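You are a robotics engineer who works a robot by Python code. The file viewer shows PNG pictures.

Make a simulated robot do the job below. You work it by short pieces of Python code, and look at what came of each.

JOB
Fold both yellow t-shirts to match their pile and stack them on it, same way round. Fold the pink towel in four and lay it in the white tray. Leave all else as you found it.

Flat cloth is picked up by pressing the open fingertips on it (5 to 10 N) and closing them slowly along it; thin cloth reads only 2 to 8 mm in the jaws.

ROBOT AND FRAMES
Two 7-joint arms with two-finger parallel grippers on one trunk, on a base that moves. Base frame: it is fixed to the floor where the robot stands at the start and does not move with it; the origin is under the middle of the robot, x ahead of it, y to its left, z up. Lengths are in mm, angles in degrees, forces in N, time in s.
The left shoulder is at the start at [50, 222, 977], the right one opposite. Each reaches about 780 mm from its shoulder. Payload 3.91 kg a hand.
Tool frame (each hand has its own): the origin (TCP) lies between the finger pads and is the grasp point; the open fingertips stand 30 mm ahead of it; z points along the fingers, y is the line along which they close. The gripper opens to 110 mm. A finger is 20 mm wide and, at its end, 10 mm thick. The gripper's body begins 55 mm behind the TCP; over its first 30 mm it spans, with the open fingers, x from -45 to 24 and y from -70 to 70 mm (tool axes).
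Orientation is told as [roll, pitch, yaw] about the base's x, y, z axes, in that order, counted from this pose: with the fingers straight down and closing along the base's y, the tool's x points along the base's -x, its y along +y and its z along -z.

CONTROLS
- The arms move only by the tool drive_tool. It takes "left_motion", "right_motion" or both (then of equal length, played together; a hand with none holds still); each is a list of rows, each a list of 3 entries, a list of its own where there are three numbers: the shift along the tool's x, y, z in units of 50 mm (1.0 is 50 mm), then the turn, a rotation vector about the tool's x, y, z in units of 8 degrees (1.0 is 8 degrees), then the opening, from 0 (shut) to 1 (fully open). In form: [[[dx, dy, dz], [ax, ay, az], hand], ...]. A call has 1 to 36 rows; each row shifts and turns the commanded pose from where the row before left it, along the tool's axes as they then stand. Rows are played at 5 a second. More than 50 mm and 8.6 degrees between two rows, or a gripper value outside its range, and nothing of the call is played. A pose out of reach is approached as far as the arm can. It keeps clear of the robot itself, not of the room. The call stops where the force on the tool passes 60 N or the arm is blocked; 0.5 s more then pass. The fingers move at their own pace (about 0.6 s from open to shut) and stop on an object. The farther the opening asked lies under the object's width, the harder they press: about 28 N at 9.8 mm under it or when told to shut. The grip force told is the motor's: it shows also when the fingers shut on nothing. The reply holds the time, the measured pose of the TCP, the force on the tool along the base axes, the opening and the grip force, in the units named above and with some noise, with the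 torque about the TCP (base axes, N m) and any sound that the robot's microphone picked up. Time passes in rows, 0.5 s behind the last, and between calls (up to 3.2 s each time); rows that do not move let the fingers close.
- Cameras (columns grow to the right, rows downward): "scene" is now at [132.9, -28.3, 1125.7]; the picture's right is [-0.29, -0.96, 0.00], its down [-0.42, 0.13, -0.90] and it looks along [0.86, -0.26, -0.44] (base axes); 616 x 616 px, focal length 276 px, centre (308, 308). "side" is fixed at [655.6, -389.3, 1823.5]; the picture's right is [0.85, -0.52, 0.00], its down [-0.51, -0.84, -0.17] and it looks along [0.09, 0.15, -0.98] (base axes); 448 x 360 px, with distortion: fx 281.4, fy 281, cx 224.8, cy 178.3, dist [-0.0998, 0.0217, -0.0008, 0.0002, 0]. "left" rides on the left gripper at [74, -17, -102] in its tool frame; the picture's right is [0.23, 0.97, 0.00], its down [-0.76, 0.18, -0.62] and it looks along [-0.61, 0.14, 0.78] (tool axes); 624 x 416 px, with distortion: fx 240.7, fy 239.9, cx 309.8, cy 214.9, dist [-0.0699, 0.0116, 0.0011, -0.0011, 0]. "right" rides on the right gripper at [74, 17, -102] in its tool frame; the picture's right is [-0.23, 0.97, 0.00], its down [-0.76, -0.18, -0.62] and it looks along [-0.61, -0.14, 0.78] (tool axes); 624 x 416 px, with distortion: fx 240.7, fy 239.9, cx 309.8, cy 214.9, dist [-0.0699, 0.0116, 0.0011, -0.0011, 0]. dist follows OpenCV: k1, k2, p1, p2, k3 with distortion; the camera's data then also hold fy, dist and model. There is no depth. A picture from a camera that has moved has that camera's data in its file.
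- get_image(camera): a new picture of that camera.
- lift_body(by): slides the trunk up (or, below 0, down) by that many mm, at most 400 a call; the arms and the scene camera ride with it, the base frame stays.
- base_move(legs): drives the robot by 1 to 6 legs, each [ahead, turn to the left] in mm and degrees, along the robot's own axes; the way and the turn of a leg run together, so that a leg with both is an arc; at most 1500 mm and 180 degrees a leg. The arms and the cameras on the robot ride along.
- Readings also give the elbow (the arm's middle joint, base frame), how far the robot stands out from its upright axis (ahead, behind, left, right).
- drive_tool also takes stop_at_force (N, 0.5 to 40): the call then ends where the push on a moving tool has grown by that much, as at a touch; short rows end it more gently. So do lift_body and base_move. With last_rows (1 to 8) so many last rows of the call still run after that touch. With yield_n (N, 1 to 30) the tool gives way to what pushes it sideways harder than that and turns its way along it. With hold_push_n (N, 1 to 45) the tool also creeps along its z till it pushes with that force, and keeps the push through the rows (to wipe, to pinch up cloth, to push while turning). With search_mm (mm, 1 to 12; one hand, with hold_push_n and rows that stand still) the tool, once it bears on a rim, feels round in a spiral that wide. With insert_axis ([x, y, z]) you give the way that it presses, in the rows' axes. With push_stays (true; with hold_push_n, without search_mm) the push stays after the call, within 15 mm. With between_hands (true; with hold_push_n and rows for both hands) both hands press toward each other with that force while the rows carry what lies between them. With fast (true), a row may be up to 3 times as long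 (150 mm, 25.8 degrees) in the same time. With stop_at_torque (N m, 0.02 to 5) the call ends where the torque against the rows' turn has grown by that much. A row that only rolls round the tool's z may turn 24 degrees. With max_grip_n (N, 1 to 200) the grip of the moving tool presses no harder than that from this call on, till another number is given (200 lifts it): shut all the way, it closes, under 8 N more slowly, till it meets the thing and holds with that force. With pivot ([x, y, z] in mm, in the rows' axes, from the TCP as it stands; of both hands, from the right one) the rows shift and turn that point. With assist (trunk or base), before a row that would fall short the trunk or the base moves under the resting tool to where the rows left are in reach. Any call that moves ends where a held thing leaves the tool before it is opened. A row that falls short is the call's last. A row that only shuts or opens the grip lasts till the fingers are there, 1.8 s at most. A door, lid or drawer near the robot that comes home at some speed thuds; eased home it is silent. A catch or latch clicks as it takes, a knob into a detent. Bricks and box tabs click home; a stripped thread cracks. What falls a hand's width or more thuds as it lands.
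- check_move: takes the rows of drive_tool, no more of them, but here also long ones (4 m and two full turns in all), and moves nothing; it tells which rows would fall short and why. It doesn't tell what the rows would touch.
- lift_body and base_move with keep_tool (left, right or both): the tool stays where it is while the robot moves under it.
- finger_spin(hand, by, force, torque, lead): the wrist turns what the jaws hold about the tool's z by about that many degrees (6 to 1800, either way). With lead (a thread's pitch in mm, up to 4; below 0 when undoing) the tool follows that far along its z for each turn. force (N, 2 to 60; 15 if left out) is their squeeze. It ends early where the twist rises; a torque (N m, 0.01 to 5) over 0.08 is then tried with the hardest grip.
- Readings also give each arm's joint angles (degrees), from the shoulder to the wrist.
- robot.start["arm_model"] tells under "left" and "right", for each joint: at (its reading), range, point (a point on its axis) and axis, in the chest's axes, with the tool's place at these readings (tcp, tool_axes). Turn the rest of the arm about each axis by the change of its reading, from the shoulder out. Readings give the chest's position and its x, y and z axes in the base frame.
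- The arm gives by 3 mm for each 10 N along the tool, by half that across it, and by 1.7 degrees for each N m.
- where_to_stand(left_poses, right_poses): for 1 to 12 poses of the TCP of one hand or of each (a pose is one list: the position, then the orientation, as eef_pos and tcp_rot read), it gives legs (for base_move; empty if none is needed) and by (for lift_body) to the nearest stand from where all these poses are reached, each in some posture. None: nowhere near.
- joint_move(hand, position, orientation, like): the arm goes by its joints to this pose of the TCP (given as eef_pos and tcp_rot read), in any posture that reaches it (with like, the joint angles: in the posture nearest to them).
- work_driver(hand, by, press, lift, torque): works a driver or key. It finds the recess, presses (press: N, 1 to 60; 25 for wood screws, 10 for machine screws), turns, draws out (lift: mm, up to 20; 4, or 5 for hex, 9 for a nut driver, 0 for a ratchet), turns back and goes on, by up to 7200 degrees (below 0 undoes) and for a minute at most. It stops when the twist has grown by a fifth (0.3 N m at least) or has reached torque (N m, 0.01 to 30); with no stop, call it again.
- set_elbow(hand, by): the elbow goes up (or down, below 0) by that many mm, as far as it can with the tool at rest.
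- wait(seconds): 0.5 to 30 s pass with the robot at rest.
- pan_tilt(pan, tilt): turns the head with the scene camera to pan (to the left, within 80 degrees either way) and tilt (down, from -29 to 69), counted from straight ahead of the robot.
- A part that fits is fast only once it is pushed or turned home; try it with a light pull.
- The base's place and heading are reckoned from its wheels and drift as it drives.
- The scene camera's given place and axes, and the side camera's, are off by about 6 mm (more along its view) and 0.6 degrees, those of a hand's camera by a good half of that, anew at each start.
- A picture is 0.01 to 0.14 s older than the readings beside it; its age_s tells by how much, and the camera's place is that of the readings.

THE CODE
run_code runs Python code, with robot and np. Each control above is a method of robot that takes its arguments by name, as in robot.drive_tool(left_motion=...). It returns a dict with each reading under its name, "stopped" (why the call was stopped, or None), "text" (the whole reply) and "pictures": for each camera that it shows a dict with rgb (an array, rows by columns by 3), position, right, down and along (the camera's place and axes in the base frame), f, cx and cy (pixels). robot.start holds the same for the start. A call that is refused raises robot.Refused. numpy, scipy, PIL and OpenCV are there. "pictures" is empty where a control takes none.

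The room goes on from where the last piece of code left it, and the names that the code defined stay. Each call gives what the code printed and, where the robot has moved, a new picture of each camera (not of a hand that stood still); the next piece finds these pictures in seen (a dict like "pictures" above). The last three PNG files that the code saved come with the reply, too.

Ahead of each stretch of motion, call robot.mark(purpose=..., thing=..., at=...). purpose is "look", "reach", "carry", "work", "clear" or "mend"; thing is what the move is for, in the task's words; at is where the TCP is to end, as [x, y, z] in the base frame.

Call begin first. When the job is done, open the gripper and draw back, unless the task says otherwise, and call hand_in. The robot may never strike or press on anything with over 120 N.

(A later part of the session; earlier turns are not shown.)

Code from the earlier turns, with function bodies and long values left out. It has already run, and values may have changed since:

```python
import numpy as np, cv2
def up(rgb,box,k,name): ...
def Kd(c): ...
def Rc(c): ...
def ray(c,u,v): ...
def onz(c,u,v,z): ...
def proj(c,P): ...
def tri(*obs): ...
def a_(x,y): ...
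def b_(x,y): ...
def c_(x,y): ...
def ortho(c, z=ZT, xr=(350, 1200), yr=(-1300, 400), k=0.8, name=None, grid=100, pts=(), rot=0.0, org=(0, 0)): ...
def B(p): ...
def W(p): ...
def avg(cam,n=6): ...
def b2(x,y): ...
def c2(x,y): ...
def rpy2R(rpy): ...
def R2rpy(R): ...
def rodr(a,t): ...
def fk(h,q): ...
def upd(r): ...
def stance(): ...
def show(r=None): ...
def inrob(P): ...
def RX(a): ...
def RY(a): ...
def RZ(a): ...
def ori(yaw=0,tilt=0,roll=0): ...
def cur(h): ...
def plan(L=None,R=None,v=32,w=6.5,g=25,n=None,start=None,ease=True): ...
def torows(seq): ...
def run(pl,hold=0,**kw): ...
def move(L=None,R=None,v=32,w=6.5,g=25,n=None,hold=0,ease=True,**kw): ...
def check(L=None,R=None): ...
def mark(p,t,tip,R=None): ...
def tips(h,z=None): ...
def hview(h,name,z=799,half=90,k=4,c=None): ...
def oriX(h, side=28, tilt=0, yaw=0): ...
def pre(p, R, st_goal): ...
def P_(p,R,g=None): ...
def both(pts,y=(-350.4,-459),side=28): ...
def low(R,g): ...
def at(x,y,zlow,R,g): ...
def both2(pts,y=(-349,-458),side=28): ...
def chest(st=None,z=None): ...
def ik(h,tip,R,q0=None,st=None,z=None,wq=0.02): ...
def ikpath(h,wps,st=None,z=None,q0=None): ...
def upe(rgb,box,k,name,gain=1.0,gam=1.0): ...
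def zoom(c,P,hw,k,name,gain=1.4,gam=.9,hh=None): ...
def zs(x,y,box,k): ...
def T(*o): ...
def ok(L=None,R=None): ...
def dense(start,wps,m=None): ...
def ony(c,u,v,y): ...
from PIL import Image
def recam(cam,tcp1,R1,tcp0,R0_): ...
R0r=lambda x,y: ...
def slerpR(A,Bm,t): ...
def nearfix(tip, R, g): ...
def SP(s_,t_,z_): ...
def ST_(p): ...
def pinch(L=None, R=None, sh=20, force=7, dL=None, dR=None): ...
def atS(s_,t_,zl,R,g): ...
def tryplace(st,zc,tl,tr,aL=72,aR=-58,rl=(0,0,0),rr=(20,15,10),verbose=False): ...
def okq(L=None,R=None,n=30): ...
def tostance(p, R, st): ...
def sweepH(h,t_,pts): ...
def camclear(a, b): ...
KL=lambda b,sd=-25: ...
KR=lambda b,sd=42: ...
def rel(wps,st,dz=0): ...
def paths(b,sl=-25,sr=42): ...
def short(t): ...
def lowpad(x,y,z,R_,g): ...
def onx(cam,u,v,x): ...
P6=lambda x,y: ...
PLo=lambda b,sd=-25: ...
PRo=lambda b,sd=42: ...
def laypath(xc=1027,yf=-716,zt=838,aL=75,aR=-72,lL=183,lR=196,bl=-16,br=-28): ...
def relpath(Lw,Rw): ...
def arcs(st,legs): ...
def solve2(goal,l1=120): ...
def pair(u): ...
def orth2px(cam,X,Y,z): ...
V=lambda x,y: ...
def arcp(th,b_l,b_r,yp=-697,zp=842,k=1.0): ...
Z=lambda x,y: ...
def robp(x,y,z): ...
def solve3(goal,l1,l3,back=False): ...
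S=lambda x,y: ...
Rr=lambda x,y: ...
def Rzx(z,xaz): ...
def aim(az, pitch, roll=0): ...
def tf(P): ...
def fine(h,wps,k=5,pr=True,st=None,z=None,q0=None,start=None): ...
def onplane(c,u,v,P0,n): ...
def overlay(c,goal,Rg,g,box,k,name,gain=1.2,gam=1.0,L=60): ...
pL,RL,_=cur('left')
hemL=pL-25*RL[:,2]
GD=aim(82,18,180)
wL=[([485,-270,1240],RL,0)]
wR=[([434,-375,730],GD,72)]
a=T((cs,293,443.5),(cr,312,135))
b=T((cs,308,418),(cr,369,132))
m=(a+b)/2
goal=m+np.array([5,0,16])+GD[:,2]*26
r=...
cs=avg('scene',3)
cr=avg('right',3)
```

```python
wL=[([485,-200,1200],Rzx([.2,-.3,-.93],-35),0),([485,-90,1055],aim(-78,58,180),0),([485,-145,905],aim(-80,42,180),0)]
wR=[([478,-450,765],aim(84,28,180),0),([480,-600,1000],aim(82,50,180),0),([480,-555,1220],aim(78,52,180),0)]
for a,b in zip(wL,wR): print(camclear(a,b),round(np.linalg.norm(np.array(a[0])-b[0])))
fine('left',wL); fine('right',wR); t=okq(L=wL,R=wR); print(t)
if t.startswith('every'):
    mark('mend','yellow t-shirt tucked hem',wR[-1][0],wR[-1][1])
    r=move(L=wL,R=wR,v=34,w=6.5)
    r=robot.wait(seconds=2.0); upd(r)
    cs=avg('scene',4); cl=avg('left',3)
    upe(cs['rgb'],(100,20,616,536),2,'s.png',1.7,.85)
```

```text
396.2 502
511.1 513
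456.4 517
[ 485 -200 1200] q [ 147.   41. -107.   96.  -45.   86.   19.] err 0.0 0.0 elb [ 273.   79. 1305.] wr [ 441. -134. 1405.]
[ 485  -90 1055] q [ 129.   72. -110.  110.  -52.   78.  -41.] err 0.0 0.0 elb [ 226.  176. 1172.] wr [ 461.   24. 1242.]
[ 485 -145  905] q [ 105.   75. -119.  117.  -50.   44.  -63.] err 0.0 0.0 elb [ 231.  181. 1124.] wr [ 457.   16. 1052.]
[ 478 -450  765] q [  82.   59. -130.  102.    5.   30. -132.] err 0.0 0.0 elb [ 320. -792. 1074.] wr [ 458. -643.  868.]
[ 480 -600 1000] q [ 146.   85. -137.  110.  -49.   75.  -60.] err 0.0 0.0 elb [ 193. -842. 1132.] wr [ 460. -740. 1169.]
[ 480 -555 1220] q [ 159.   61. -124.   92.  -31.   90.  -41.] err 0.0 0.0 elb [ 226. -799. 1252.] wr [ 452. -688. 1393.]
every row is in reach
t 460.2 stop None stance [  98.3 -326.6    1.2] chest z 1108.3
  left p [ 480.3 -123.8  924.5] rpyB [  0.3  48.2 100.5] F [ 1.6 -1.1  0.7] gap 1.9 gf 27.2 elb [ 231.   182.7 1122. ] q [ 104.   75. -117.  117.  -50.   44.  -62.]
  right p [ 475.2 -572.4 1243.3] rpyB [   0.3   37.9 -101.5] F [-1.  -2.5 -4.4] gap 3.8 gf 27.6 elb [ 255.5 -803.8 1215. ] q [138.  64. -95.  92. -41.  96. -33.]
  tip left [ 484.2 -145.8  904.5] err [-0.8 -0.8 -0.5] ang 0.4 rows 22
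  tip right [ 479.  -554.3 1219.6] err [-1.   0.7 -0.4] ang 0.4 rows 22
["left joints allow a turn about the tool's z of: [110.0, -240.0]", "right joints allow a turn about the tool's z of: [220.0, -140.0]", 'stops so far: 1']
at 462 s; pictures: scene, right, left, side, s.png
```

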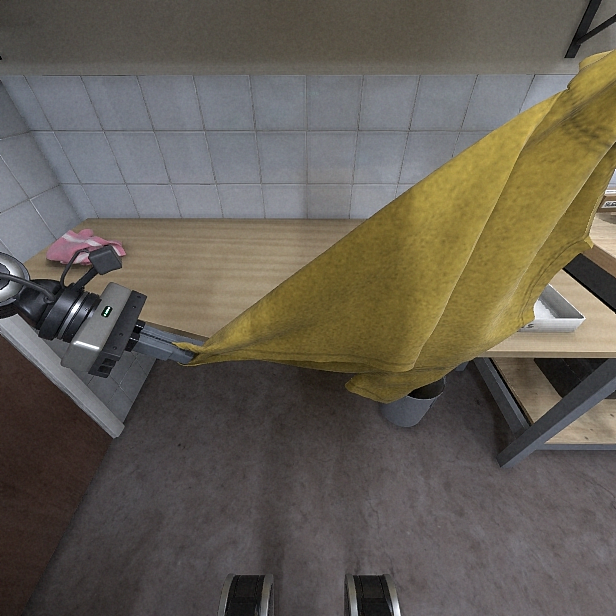

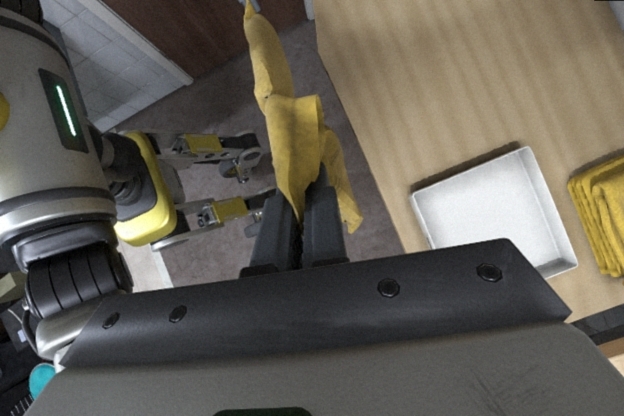

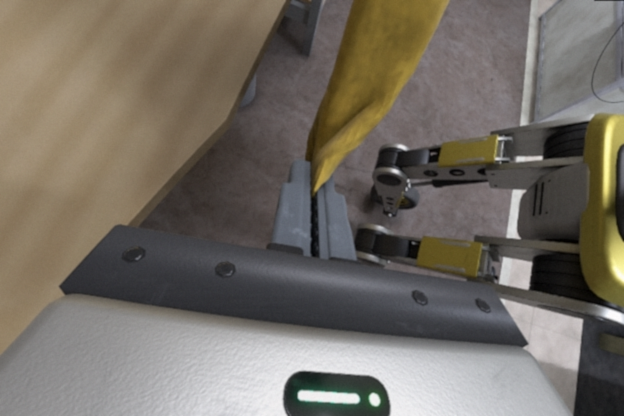

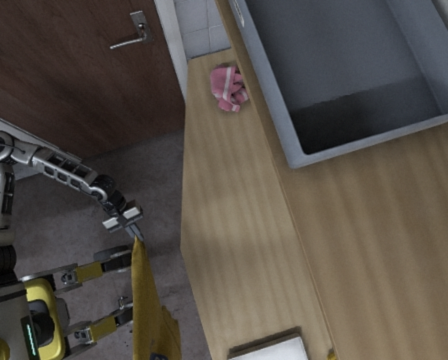

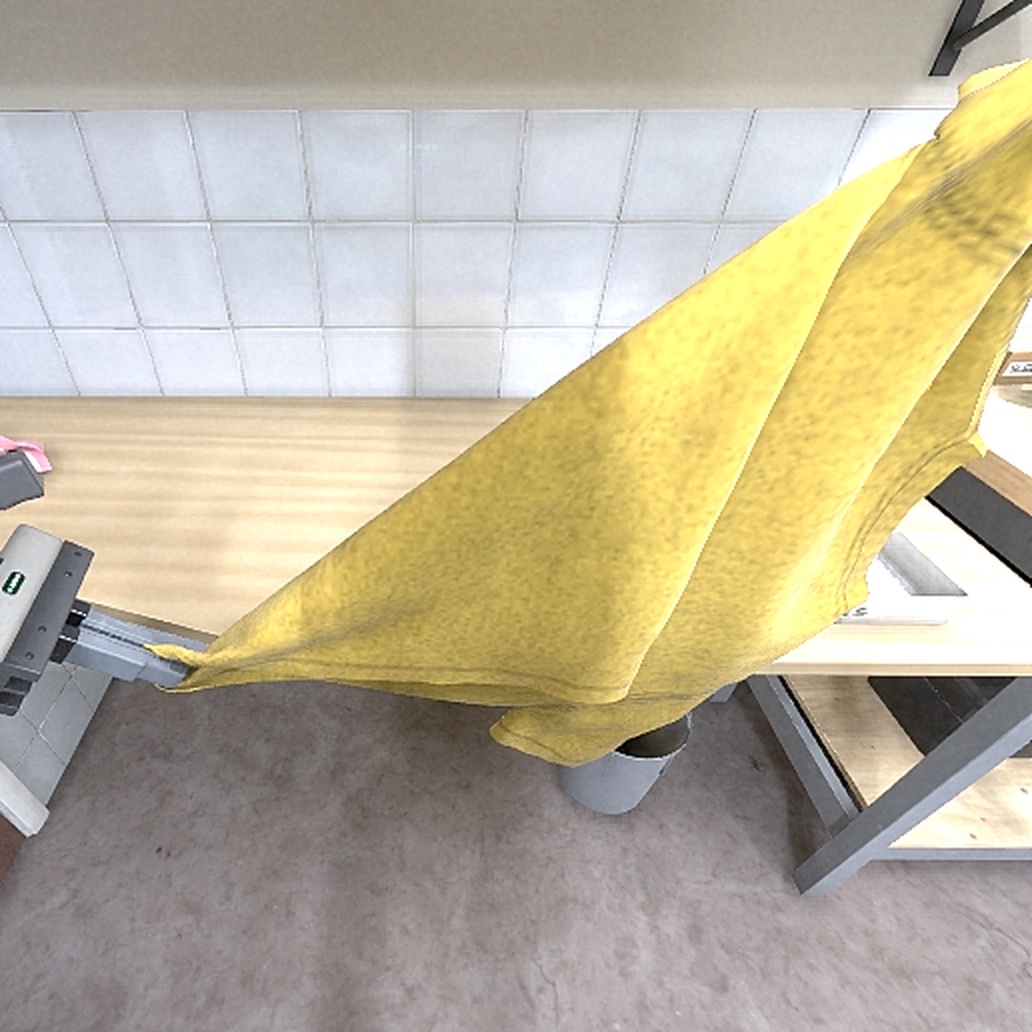

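```python
cs=avg('scene',10)
a=cs['rgb'][320:410,180:460]
upe(cs['rgb'],(170,310,460,410),5,'s.png',1.6,.9)
big=cv2.resize(a[...,:2].mean(2),None,fx=5,fy=5,interpolation=cv2.INTER_CUBIC); hp=big-cv2.GaussianBlur(big,(0,0),25)
Image.fromarray(np.clip(128+hp*7,0,255).astype(np.uint8)).save('s2.png')
pL,RL,_=cur('left')
for x in (440,460,480):
    P=onx(cs,412,370,x); Q=onx(cs,562,93,x+10); print(P.round(),np.linalg.norm(P-(pL-25*RL[:,2])).round(),Q.round(),np.linalg.norm(P-Q).round())
cd=avg('side',4); upe(cd['rgb'],(100,220,220,360),7,'d.png',1.6,.9)
```

```text
[ 440. -455.  930.] 330.0 [ 450. -481. 1215.] 286.0
[ 460. -467.  902.] 341.0 [ 470. -495. 1213.] 313.0
[ 480. -479.  874.] 355.0 [ 490. -509. 1212.] 339.0
at 462 s; pictures: s.png, s2.png, d.png
```

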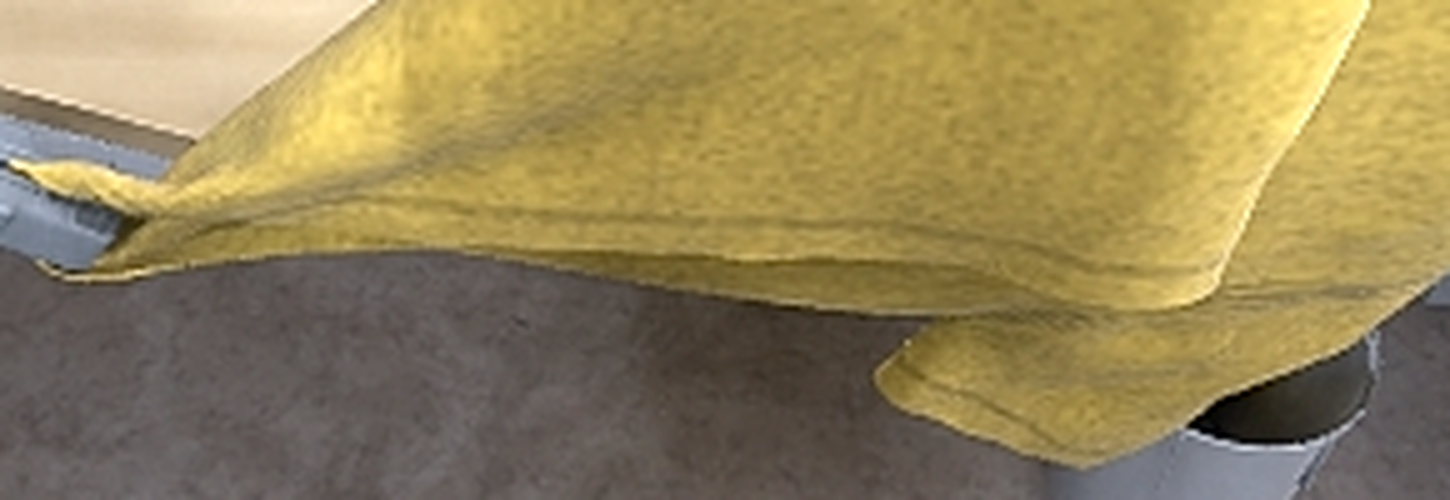

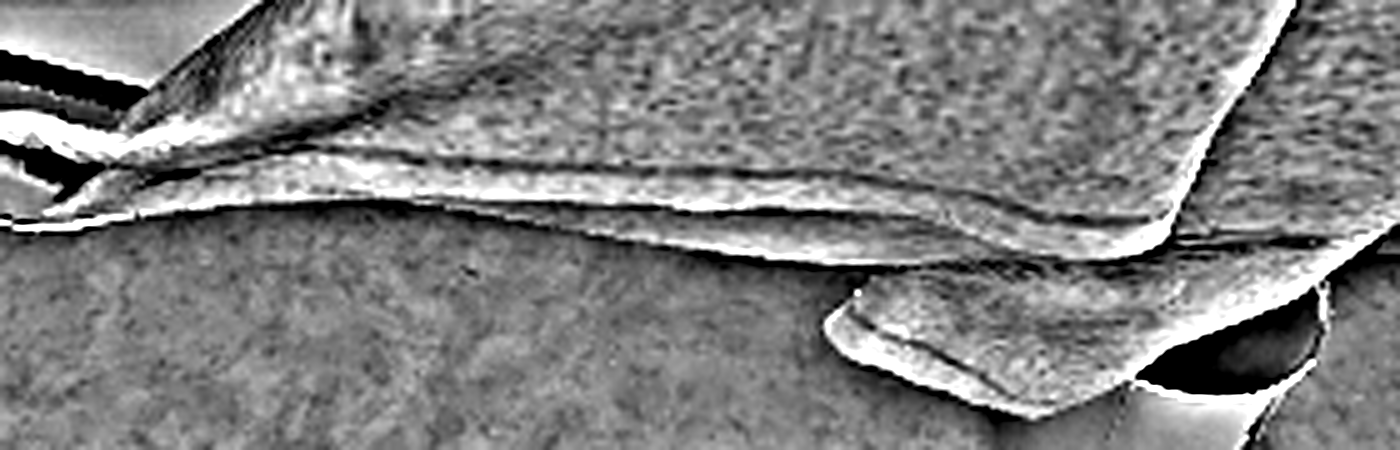

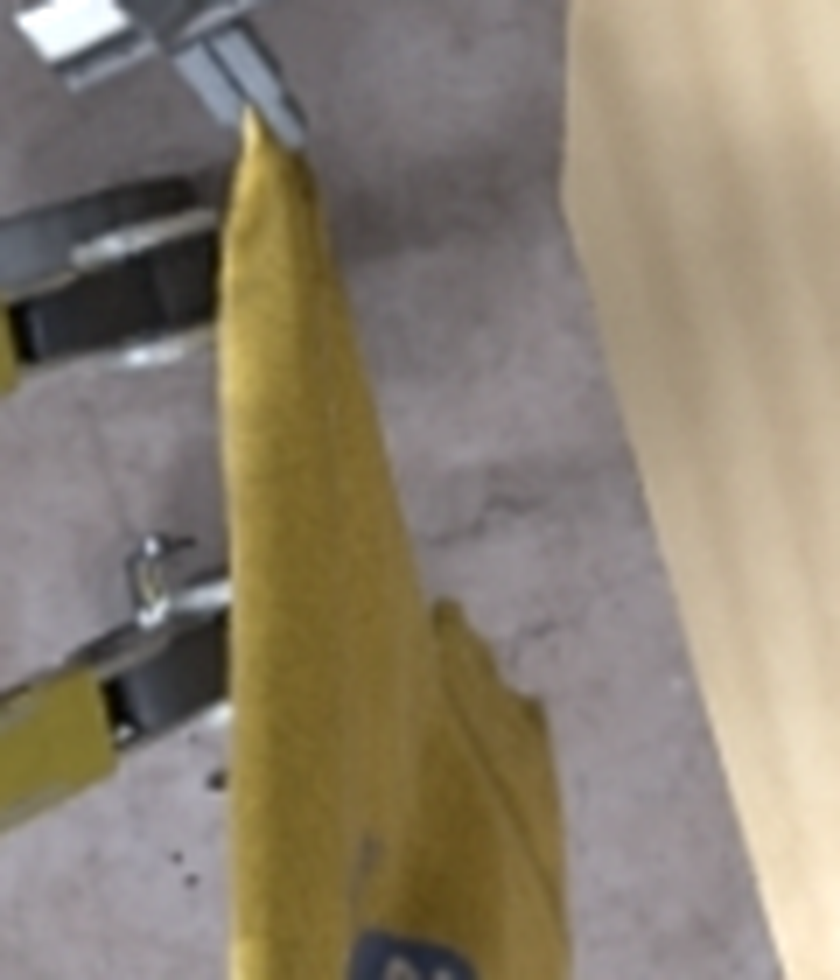

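```python
wL=[([485,-95,1060],aim(-78,58,180),0),([485,-205,1185],Rzx([.2,-.3,-.93],-65),0),([485,-255,1205],Rzx([.2,-.25,-.95],-55),0)]
wR=[([480,-605,1000],aim(82,50,180),0),([478,-460,738],aim(84,30,180),0),([476,-345,690],aim(84,22,180),0)]
for a,b in zip(wL,wR): print(camclear(a,b),round(np.linalg.norm(np.array(a[0])-b[0])))
t=okq(L=wL,R=wR); print(t)
if t.startswith('every'):
    mark('mend','yellow t-shirt',wR[-1][0],wR[-1][1])
    r=move(L=wL,R=wR,v=30,w=6)
    r=robot.wait(seconds=1.0); upd(r)
    cs=avg('scene',6)
    upe(cs['rgb'],(180,100,420,480),3,'s.png',1.7,.85)
```

```text
511.6 514
410.6 515
394.2 523
every row is in reach
t 467.4 stop None stance [  98.3 -326.6    1.2] chest z 1107.7
  left p [ 478.7 -248.5 1232.2] rpyB [ -1.4  18.4 124.8] F [ 2.3  2.4 -0.7] gap 1.9 gf 27.1 elb [ 295.3   31.9 1326. ] q [ 146.   30. -104.   91.  -45.   86.    6.]
  right p [ 473.3 -372.   702. ] rpyB [ -0.5  68.2 -97. ] F [-4.1 -4.7 -2.5] gap 3.8 gf 27.9 elb [ 322.1 -733.2  950. ] q [  48.   43.  -98.   87.   -8.   26. -128.]
  tip left [ 484.7 -255.8 1203.7] err [-0.3 -0.8 -1.3] ang 0.3 rows 24
  tip right [ 476.4 -344.4  690.9] err [0.4 0.6 0.9] ang 0.6 rows 24
["left joints allow a turn about the tool's z of: [190.0, -190.0]", "right joints allow a turn about the tool's z of: [350.0, -80.0]", 'stops so far: 1']
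at 469 s; pictures: scene, right, left, side, s.png
```

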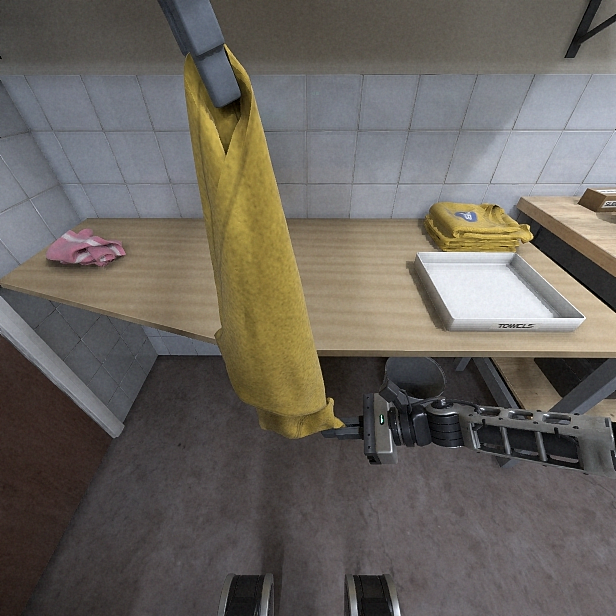

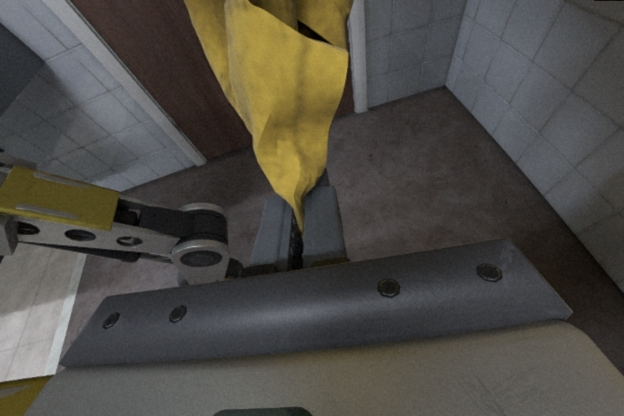

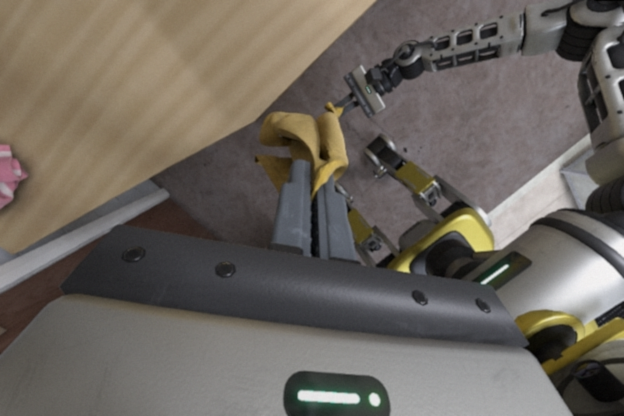

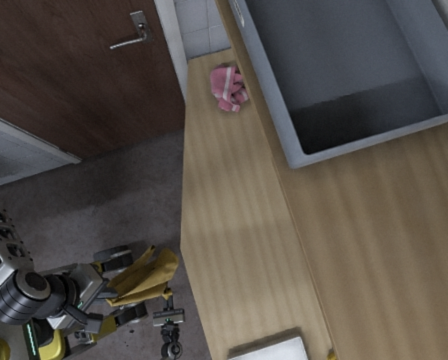

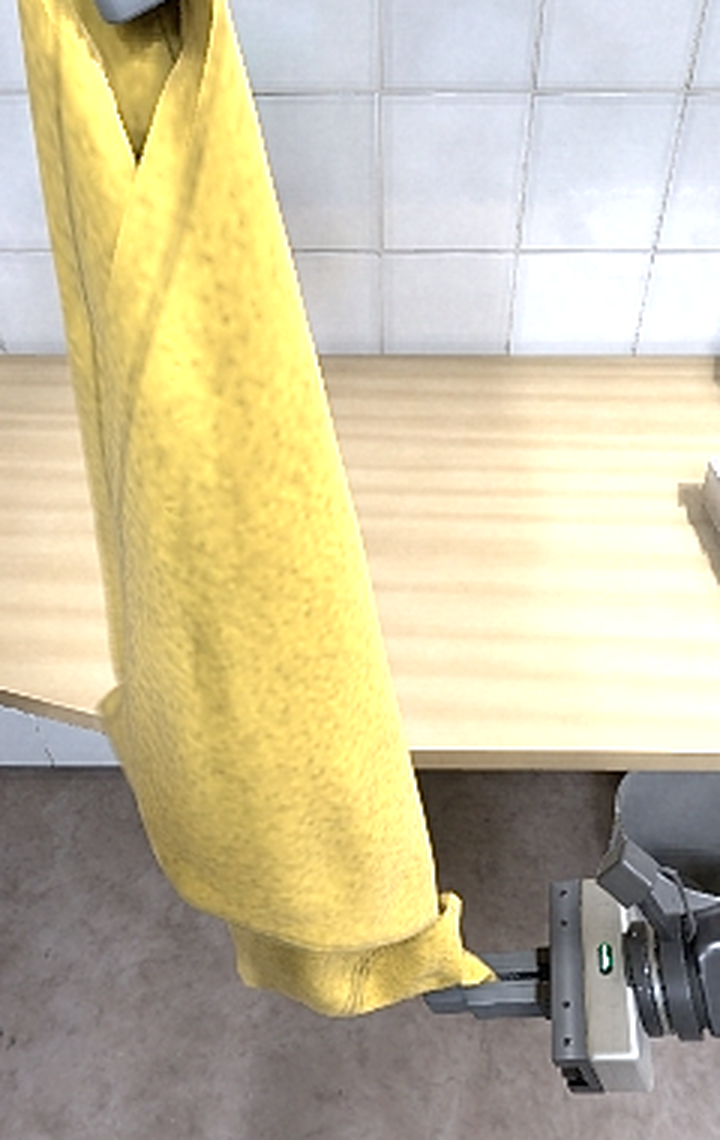

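```python
cl=avg('left',3); C=T((cs,214.5,337),(cl,257,158)); pL,RL,_=cur('left'); d=C-pL; print(np.degrees(np.arctan2(d[1],d[0])),np.linalg.norm(d))
GS=cur('right')[1]
zl=[.15,-.2,-.97]
wL=[([485,-255,1205],Rzx(zl,-50),0),([485,-258,1195],Rzx(zl,10),0),([485,-265,1175],Rzx(zl,90),0)]
wR=[([474,-372,695],GS,45),([460,-455,770],aim(78,20,180),45),([440,-455,870],aim(72,15,180),45)]
fine('left',wL); t=okq(L=wL,R=wR); print(t)
if t.startswith('every'):
    mark('mend','yellow t-shirt other hem corner',wR[-1][0],wR[-1][1])
    r=move(R=[(cur('right')[0],GS,45)],n=3)
    r=move(L=wL,R=wR,v=24,w=6.5)
    r=robot.wait(seconds=3.0); upd(r)
    cs=avg('scene',6); cr=avg('right',6)
    upe(cs['rgb'],(200,150,420,480),4,'s.png',1.7,.85)
    upe(cr['rgb'],(170,0,430,260),4,'r.png',1.2,1.0)
```

```text
[ 520.8 -173.   898.7] [array([ 3.3, -0.3]), array([-1.3,  2.4])]
66.46325694237159 318.05272223926767
[ 485 -255 1205] q [ 146.   27. -105.   88.  -43.   90.    9.] err 0.0 0.0 elb [ 299.   18. 1331.] wr [ 452. -211. 1418.]
[ 485 -258 1195] q [ 154.   24. -118.   89.  -34.   83.   62.] err 0.0 0.0 elb [ 271.    5. 1355.] wr [ 452. -214. 1408.]
[ 485 -265 1175] q [ 166.   15. -138.   93.  -17.   72.  131.] err 0.0 0.0 elb [ 227.  -40. 1387.] wr [ 452. -221. 1388.]
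every row is in reach
t 471.1 stop None stance [  98.3 -326.6    1.2] chest z 1107.6
  left p [ 478.8 -248.1 1232.2] rpyB [ -1.4  18.5 124.7] F [ 2.3  2.7 -0.7] gap 1.9 gf 27.4 elb [ 295.    32.9 1326. ] q [ 146.   30. -104.   91.  -45.   86.    6.]
  right p [ 473.2 -372.5  702. ] rpyB [ -0.6  68.2 -97. ] F [-4.1 -4.7 -2.4] gap 45.2 gf 0.1 elb [ 322.1 -733.2  951. ] q [  48.   43.  -98.   87.   -8.   26. -128.]
  tip right [ 476.2 -344.8  690.9] err [-0.1  0.  -0.1] ang 0.1 rows 3
['left_mean force: [2.86, 1.89, -0.69]', 'right_mean force: [-5.05, -3.55, -2.46]', "right joints allow a turn about the tool's z of: [350.0, -80.0]", 'stops so far: 1']
t 476.7 stop None stance [  98.4 -326.6    1.2] chest z 1107.8
  left p [ 480.2 -259.  1204.6] rpyB [  8.7 -11.6 -90. ] F [ 0.1  0.8 -1.5] gap 1.9 gf 27.4 elb [ 272.6    3.4 1355. ] q [ 154.   24. -119.   92.  -34.   79.  145.]
  right p [ 431.8 -482.5  878.2] rpyB [   0.6   74.8 -107.2] F [-5.5 -3.3 -3.5] gap 45.2 gf 0.1 elb [ 202.3 -838.  1071. ] q [  51.   82.  -90.  124.   -1.   24. -126.]
  tip left [ 484.7 -265.  1175.6] err [-0.3  0.   0.6] ang 0.1 rows 25
  tip right [ 440.6 -454.9  870.3] err [0.6 0.1 0.3] ang 0.3 rows 25
["left joints allow a turn about the tool's z of: [340.0, -40.0]", "right joints allow a turn about the tool's z of: [320.0, -50.0]", 'stops so far: 1']
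at 480 s; pictures: scene, right, left, side, s.png, r.png
```

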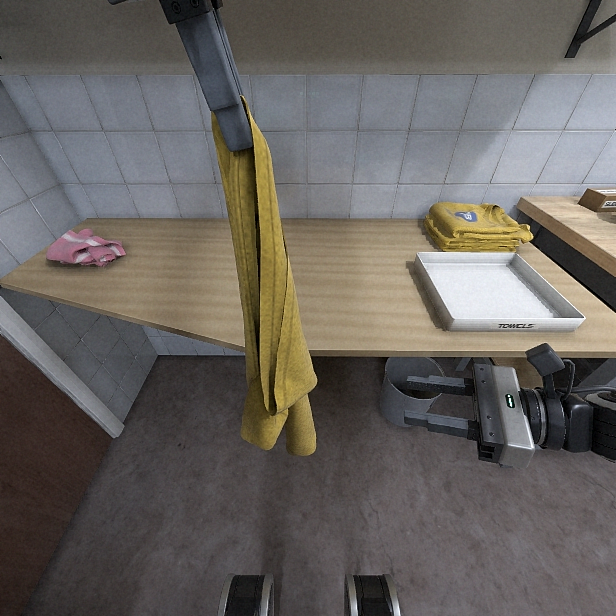

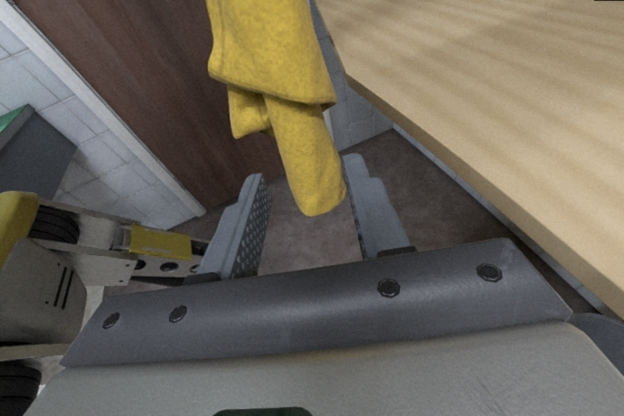

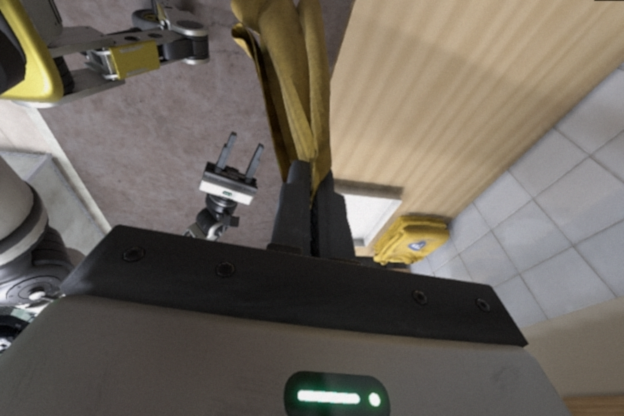

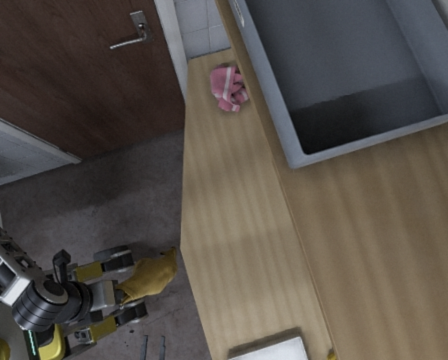

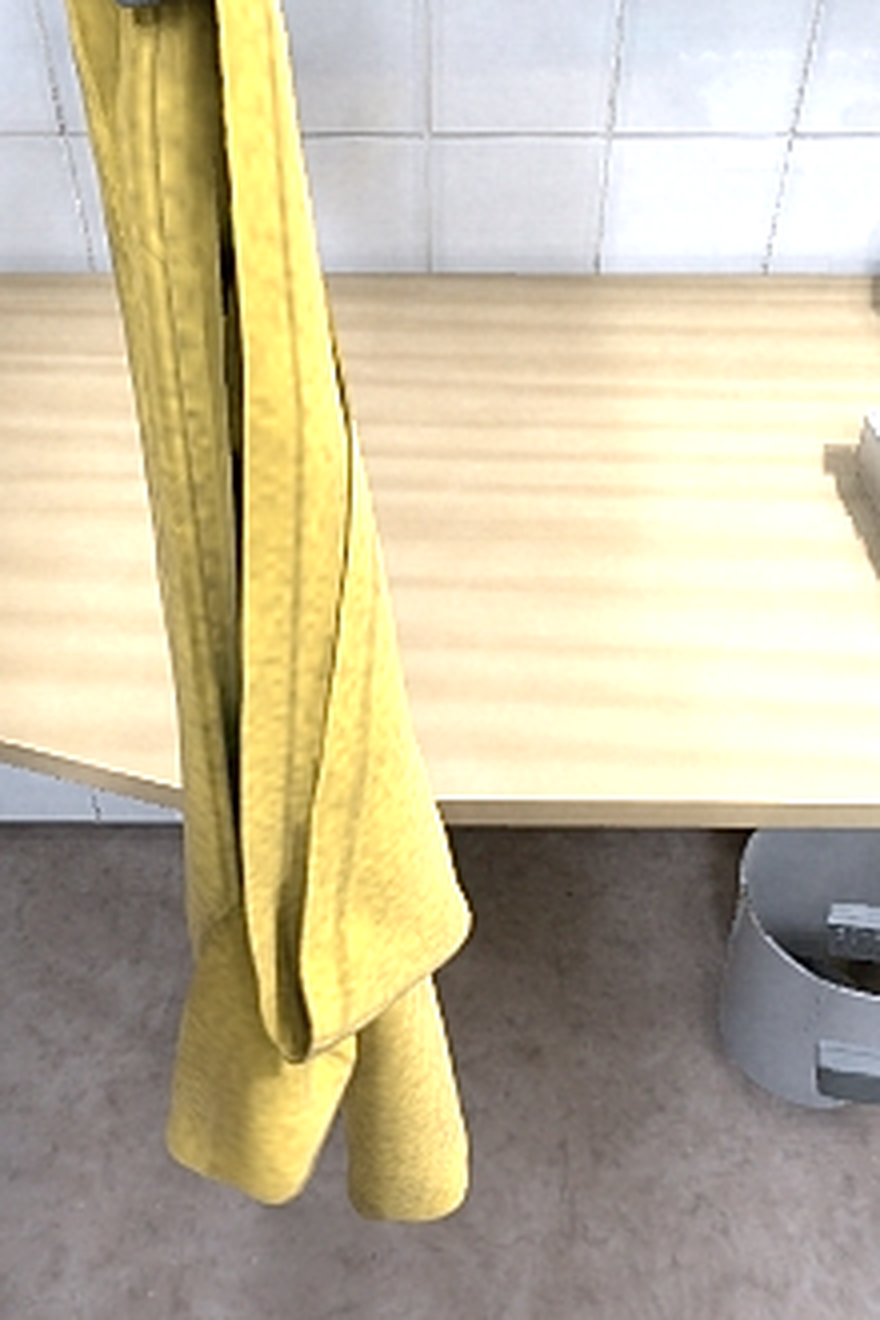

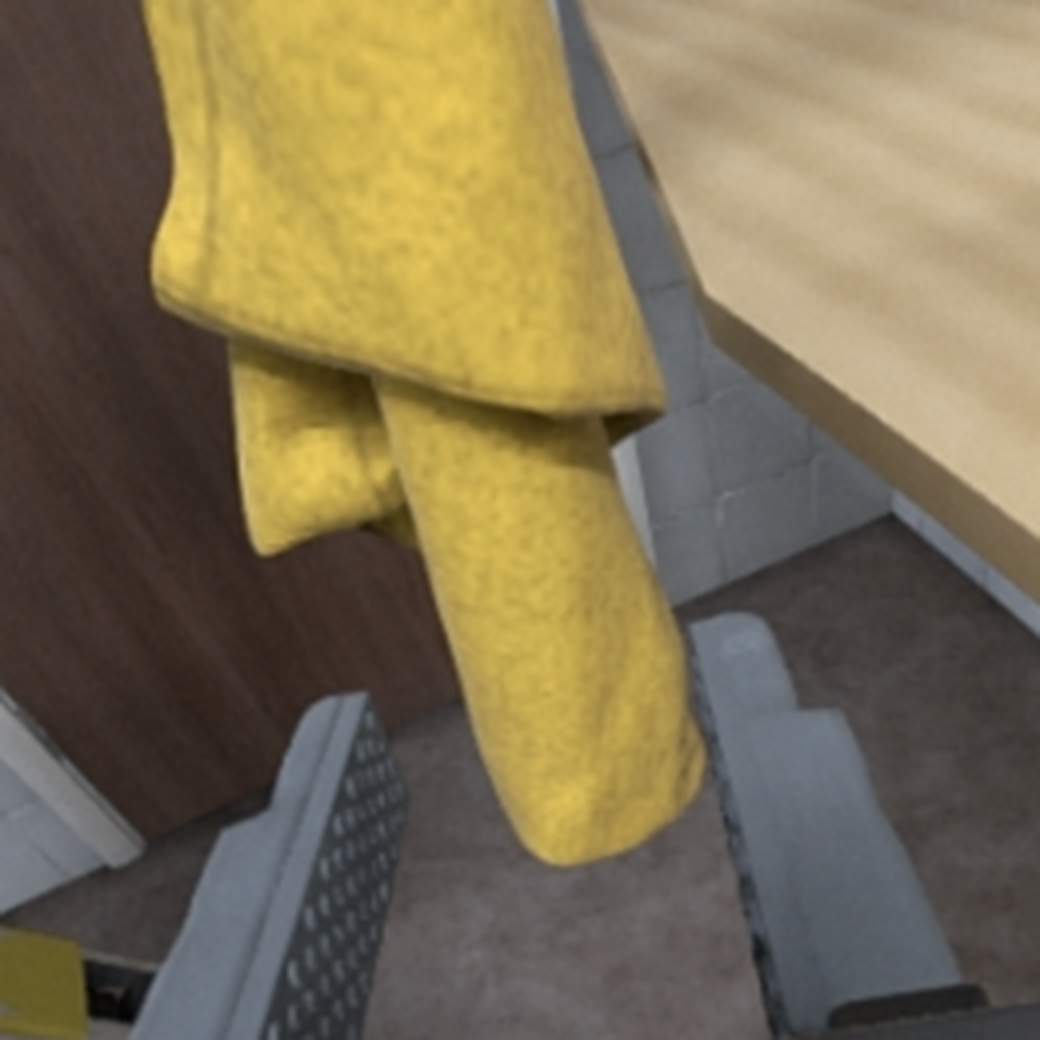

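```python
C=T((cs,275,415),(cr,209.5,74)); C2=T((cs,317,385),(cr,335,102)); C3=T((cs,296,401),(cr,262,92))
pL,RL,_=cur('left'); print(pL,np.linalg.norm(C-(pL-25*RL[:,2])))
d=C3-C; az0=np.degrees(np.arctan2(d[1],d[0])); d=C2-C; print(az0,np.degrees(np.arctan2(d[1],d[0])))
pL2=np.array([505,-345,1085.]); RL2=Rzx([.1,-.3,-.95],122)
fine('left',[(pL2,RL2)])
for rot in (32,):
    Cn=pL2+RZ(rot)@(C-pL); print('corner',Cn.round(),az0+rot)
    for az,pit in ((35,20),(25,20),(45,15)):
        G=aim(az,pit,180); g0=Cn+[0,0,12]+G[:,2]*24
        fine('right',[(g0-G[:,2]*70,G),(g0,G)])
        print(okq(L=[(pL2,RL2,0)]*2,R=[(g0-G[:,2]*70,G,44),(g0,G,44)]))
```

```text
[ 398.3 -276.9  890.7] [array([-0.3, -2.3]), array([-1.5,  2.3])]
[ 496.4 -333.6  831.2] [array([ 0. , -9.5]), array([-9.8, 11.5])]
[ 438.3 -301.   861.1] [array([-0.4, -4. ]), array([-3. ,  4.4])]
[ 484.5 -264.8 1175.7] 320.412462139171
-31.047242897085855 -30.056254285824632
[ 505. -345. 1085.] q [ 149.   10. -129.   95.  -24.   57.  171.] err 0.0 0.0 elb [ 304.  -61. 1356.] wr [ 483. -279. 1294.]
corner [ 438. -401.  800.] 0.9527571029141448
[ 403. -426.  828.] q [ -42.   38.  -17.  143.   -1.  -20. -165.] err 2.2 0.6 elb [  11. -728.  917.] wr [ 234. -545.  899.]
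[ 457. -388.  804.] q [ -24.   30.  -27.  133.    1.  -28. -167.] err 0.0 0.0 elb [  67. -692.  861.] wr [ 287. -507.  879.]
every row is in reach
[ 399. -419.  828.] q [ -48.   20.  -20.  143.  -12.  -22. -170.] err 3.9 1.2 elb [ -41. -645.  904.] wr [ 211. -506.  896.]
[ 459. -391.  804.] q [ -31.   15.  -24.  134.   -9.  -30. -171.] err 0.0 0.0 elb [  22. -621.  850.] wr [ 271. -479.  879.]
right hand would fall short: row 18, 24 (row 18: joint 4 at its end (1 is at the shoulder); short by 3.0 mm and 2.0 degrees; another posture of the arm reaches the last pose; with assist the robot looks for a place from which the rows are in reach)
[ 407. -432.  824.] q [ -38.   51.  -17.  137.   16.   -6. -171.] err 0.0 0.0 elb [  55. -779.  946.] wr [ 257. -583.  881.]
[ 455. -385.  806.] q [ -18.   42.  -31.  129.   14.  -14. -171.] err 0.0 0.0 elb [ 103. -741.  886.] wr [ 304. -535.  863.]
every row is in reach
at 480 s; pictures: scene, side
```

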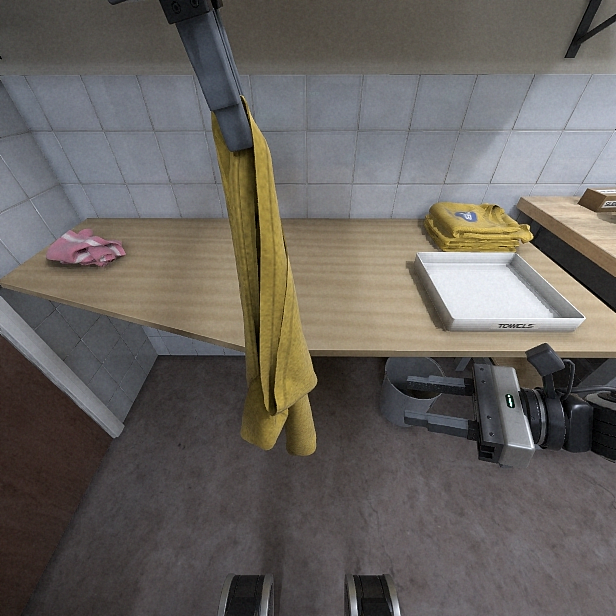

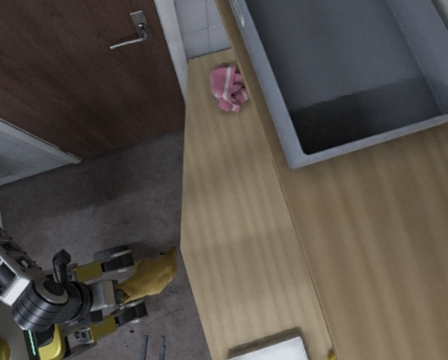

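```python
pL2=np.array([503,-335,1030.]); RL2=Rzx([.1,-.3,-.95],120)
Cn=pL2+RZ(30)@(C+[5,0,-6]-pL); G=aim(40,27,180); g0=Cn+[0,0,10]+G[:,2]*24
wL=[(pL2,RL2,0)]; wR=[(g0-G[:,2]*72,G,46)]
fine('left',wL); fine('right',wR+[(g0,G)]); t=okq(L=wL*2,R=wR+[(g0,G,46)]); print(Cn.round(),t)
if t.startswith('every'):
    mark('mend','yellow t-shirt other hem corner',g0,G)
    r=move(L=wL,R=wR,v=16,w=4)
    r=robot.wait(seconds=2.5); upd(r)
    cs=avg('scene',6); cr=avg('right',6)
    upe(cs['rgb'],(280,350,440,510),6,'s.png',1.7,.85)
    upe(cr['rgb'],(190,20,430,260),4,'r.png',1.2,1.0)
```

```text
[ 503. -335. 1030.] q [ 146.   12. -132.  102.  -29.   48.  171.] err 0.0 0.0 elb [ 319.  -55. 1344.] wr [ 481. -269. 1239.]
[ 406. -414.  771.] q [ -28.   47.  -32.  136.   -8.  -25. -150.] err 0.0 0.0 elb [  75. -761.  914.] wr [ 256. -540.  871.]
[ 455. -372.  738.] q [ -12.   37.  -41.  123.   -4.  -28. -155.] err 0.0 0.0 elb [ 121. -719.  866.] wr [ 305. -498.  838.]
[ 439. -386.  739.] every row is in reach
t 483.2 stop None stance [  98.4 -326.6    1.2] chest z 1108.0
  left p [ 499.9 -325.6 1058.1] rpyB [ -3.7 -18.1 -59.6] F [ 2.2  1.9 -1.3] gap 1.9 gf 27.3 elb [ 321.4  -50.2 1341. ] q [ 145.   12. -130.  102.  -31.   48.  173.]
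  right p [ 385.2 -430.7  784.1] rpyB [  -0.5   63.  -140.8] F [-4.8 -1.8  1.1] gap 45.2 gf 0.1 elb [  52.9 -741.9  905. ] q [ -31.   42.  -26.  135.    3.  -25. -164.]
  tip left [ 503.  -334.6 1029.6] err [-0.   0.4 -0.4] ang 0.4 rows 12
  tip right [ 405.8 -413.6  770.5] err [-0.2 -0.1 -0.4] ang 0.4 rows 12
["left joints allow a turn about the tool's z of: [360.0, -20.0]", "right joints allow a turn about the tool's z of: [160.0, -80.0]", 'stops so far: 1']
at 486 s; pictures: scene, right, left, side, s.png, r.png
```

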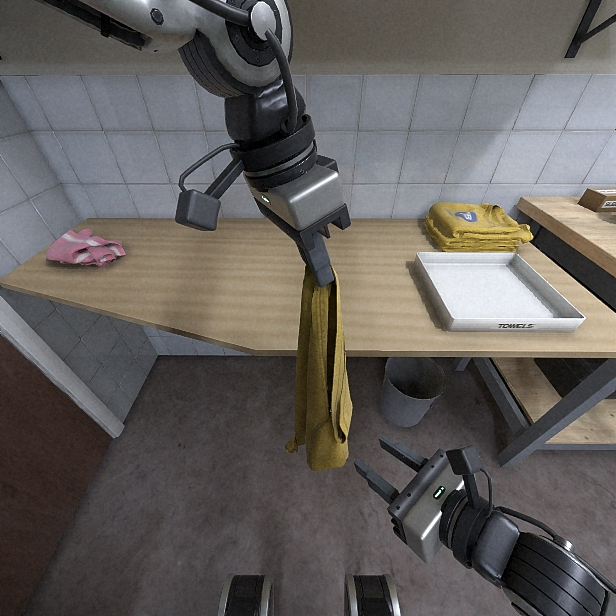

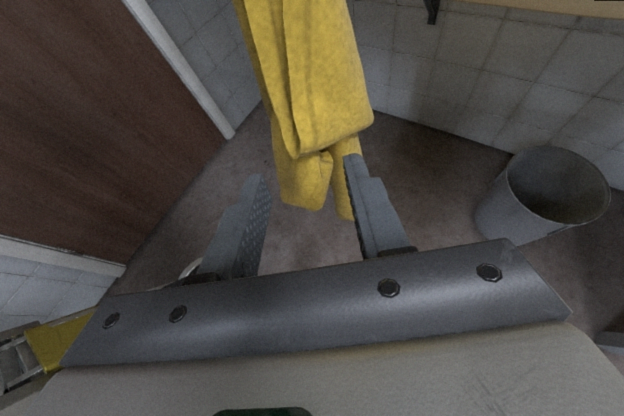

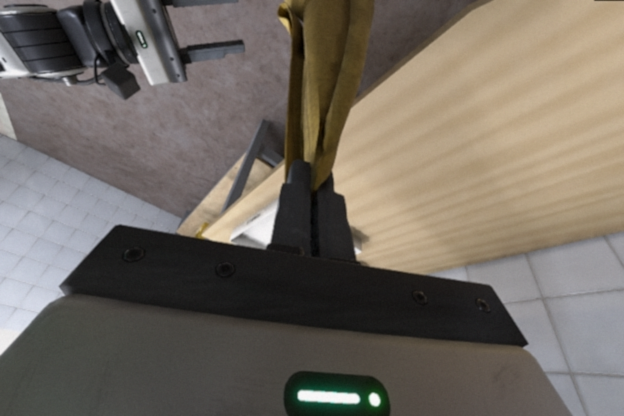

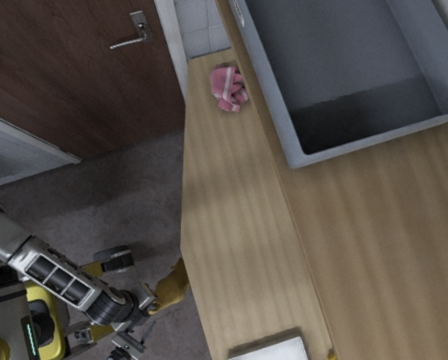

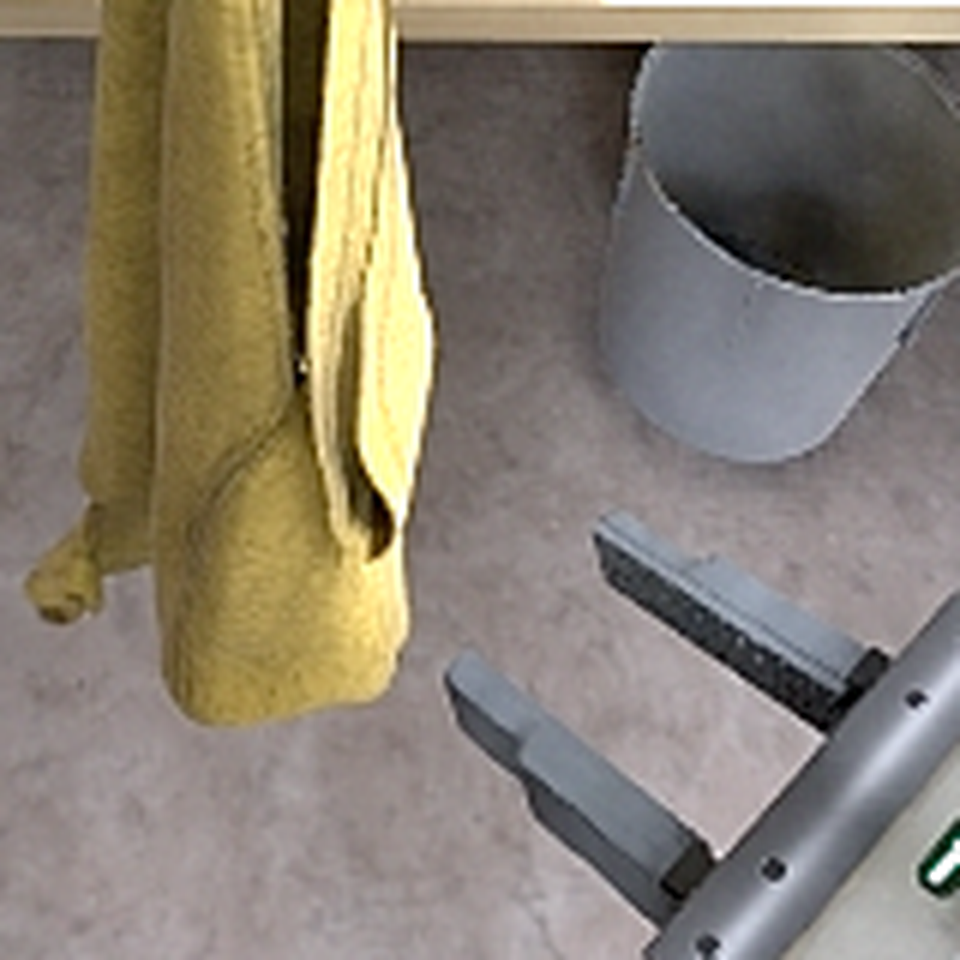

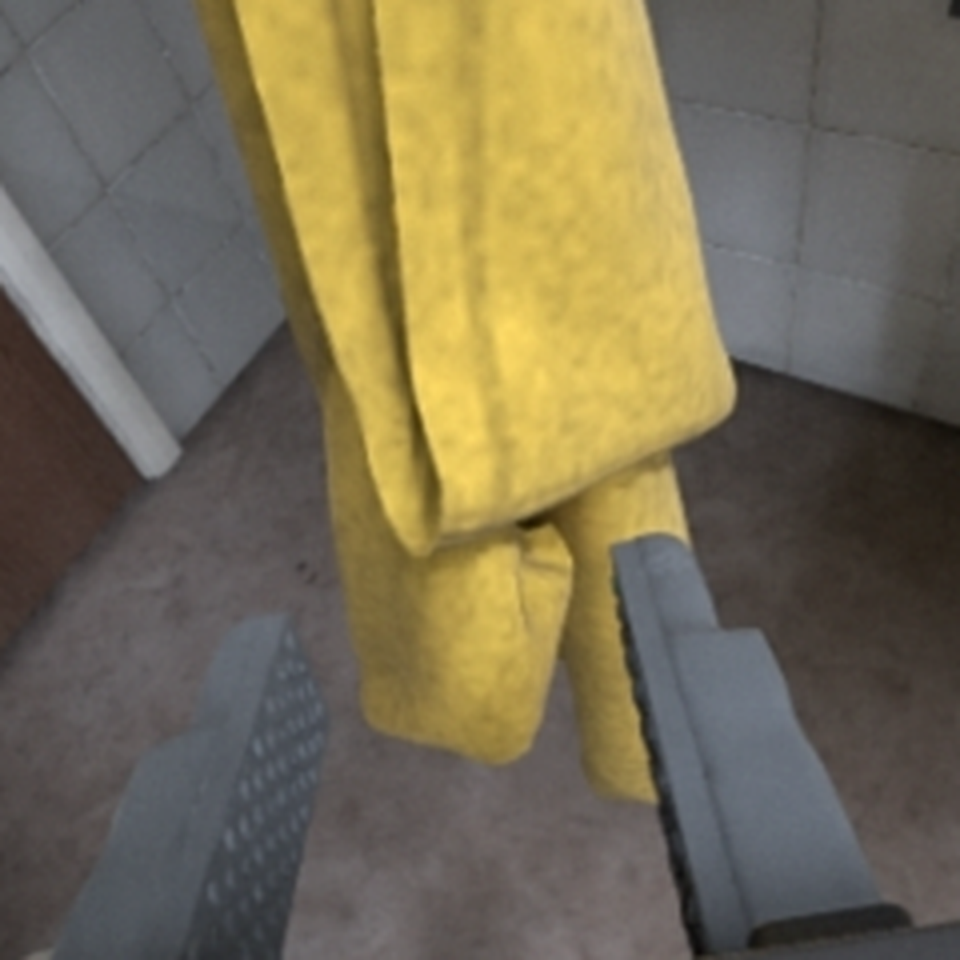

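```python
C=T((cs,342.3,443.3),(cr,296,158.5)); C2=T((cs,352,405),(cr,374,120)); C3=T((cs,347,437),(cr,300,150))
p,R_,g=cur('right')
print('corner',tf(C),'far end',tf(C2),tf(C3))
o=B(cr['position']); d=B(ray(cr,296,158.5)); d/=np.linalg.norm(d); t=(C-o)@d; Cq=o+d*t; print('on hand ray',tf(Cq),t)
for uv,dz in (((284,140),0),((272,110),0),((292,112),0),((314,150),15),((335,143),30)):
    print(uv,tf(onplane(cr,*uv,Cq+R_[:,2]*dz,R_[:,2])))
```

```text
[ 425.1 -378.7  741.7] [array([ 0.1, -2. ]), array([-1.9,  3.4])]
[ 506.8 -406.6  719.3] [array([ 0.4, -0.9]), array([-1.5,  1.5])]
[ 428.3 -385.8  755.1] [array([ 0.1, -0.9]), array([-0.9,  1.6])]
corner [ -9.2 -14.4  46.4] far end [-8.5 59.2 96.6] [ 1.8 -7.  38.4]
on hand ray [ -7.2 -12.3  47.6] 199.0125827943286
(284, 140) [  9.9 -17.3  47.6]
(272, 110) [ 33.4 -19.1  47.6]
(292, 112) [28.7 -5.6 47.6]
(314, 150) [-9.8  2.2 62.6]
(335, 143) [-13.8  21.   77.6]
at 486 s; pictures: none, as the robot has not moved
```

```python
G2_=RZ(-6)@R_
goal=p+R_@np.array([3,-3,72.])
t=okq(R=[(p+R_@np.array([3,-7,40.]),G2_,46),(goal,G2_,46)]); print(t)
r=move(R=[(p+R_@np.array([3,-7,40.]),G2_,46),(goal,G2_,46)],v=16)
c0=avg('right',2)
r=move(R=[(goal,G2_,0)],n=4,hold=2)
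cs=avg('scene',4); cr=avg('right',4)
upe(cs['rgb'],(280,350,440,510),6,'s.png',1.7,.85)
upe(np.hstack([c0['rgb'][40:280,210:410],cr['rgb'][40:280,210:410]]),(0,0,400,240),4,'r.png',1.2,1.0)
```

```text
every row is in reach
t 487.8 stop None stance [  98.3 -326.6    1.2] chest z 1108.3
  left p [ 499.9 -325.7 1057.9] rpyB [ -3.7 -18.1 -59.7] F [ 2.   0.8 -1.6] gap 1.9 gf 27.5 elb [ 322.3  -49.9 1341. ] q [ 145.   12. -130.  102.  -31.   48.  173.]
  right p [ 432.5 -383.1  754.7] rpyB [  -0.2   63.1 -146.4] F [-4.6 -2.   0.9] gap 45.2 gf 0.1 elb [  99. -692.  853.] q [ -15.   32.  -40.  124.  -14.  -32. -150.]
  tip right [ 454.8 -368.2  741.1] err [0.5 1.2 0.3] ang 0.2 rows 6
["right joints allow a turn about the tool's z of: [90.0, -110.0]", 'stops so far: 1']
t 495.2 stop None stance [  98.3 -326.6    1.2] chest z 1108.3
  left p [ 499.9 -325.7 1057.9] rpyB [ -3.7 -18.1 -59.6] F [ 2.   0.9 -1.7] gap 1.9 gf 27.3 elb [ 322.3  -49.9 1341. ] q [ 145.   12. -130.  102.  -31.   48.  173.]
  right p [ 432.  -385.3  754.2] rpyB [  -0.1   63.1 -146.2] F [-4.  -0.4  0.8] gap 2.7 gf 18.8 elb [  98.5 -694.2  854.9] q [ -16.   32.  -39.  124.  -13.  -32. -150.]
  tip right [ 454.2 -370.4  740.6] err [-0.1 -1.  -0.2] ang 0.3 rows 6
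['left_mean force: [2.12, 0.39, -1.69]', 'right_mean force: [-4.05, 0.62, 0.76]', "right joints allow a turn about the tool's z of: [90.0, -110.0]", 'stops so far: 1']
at 495 s; pictures: scene, right, side, s.png, r.png
```

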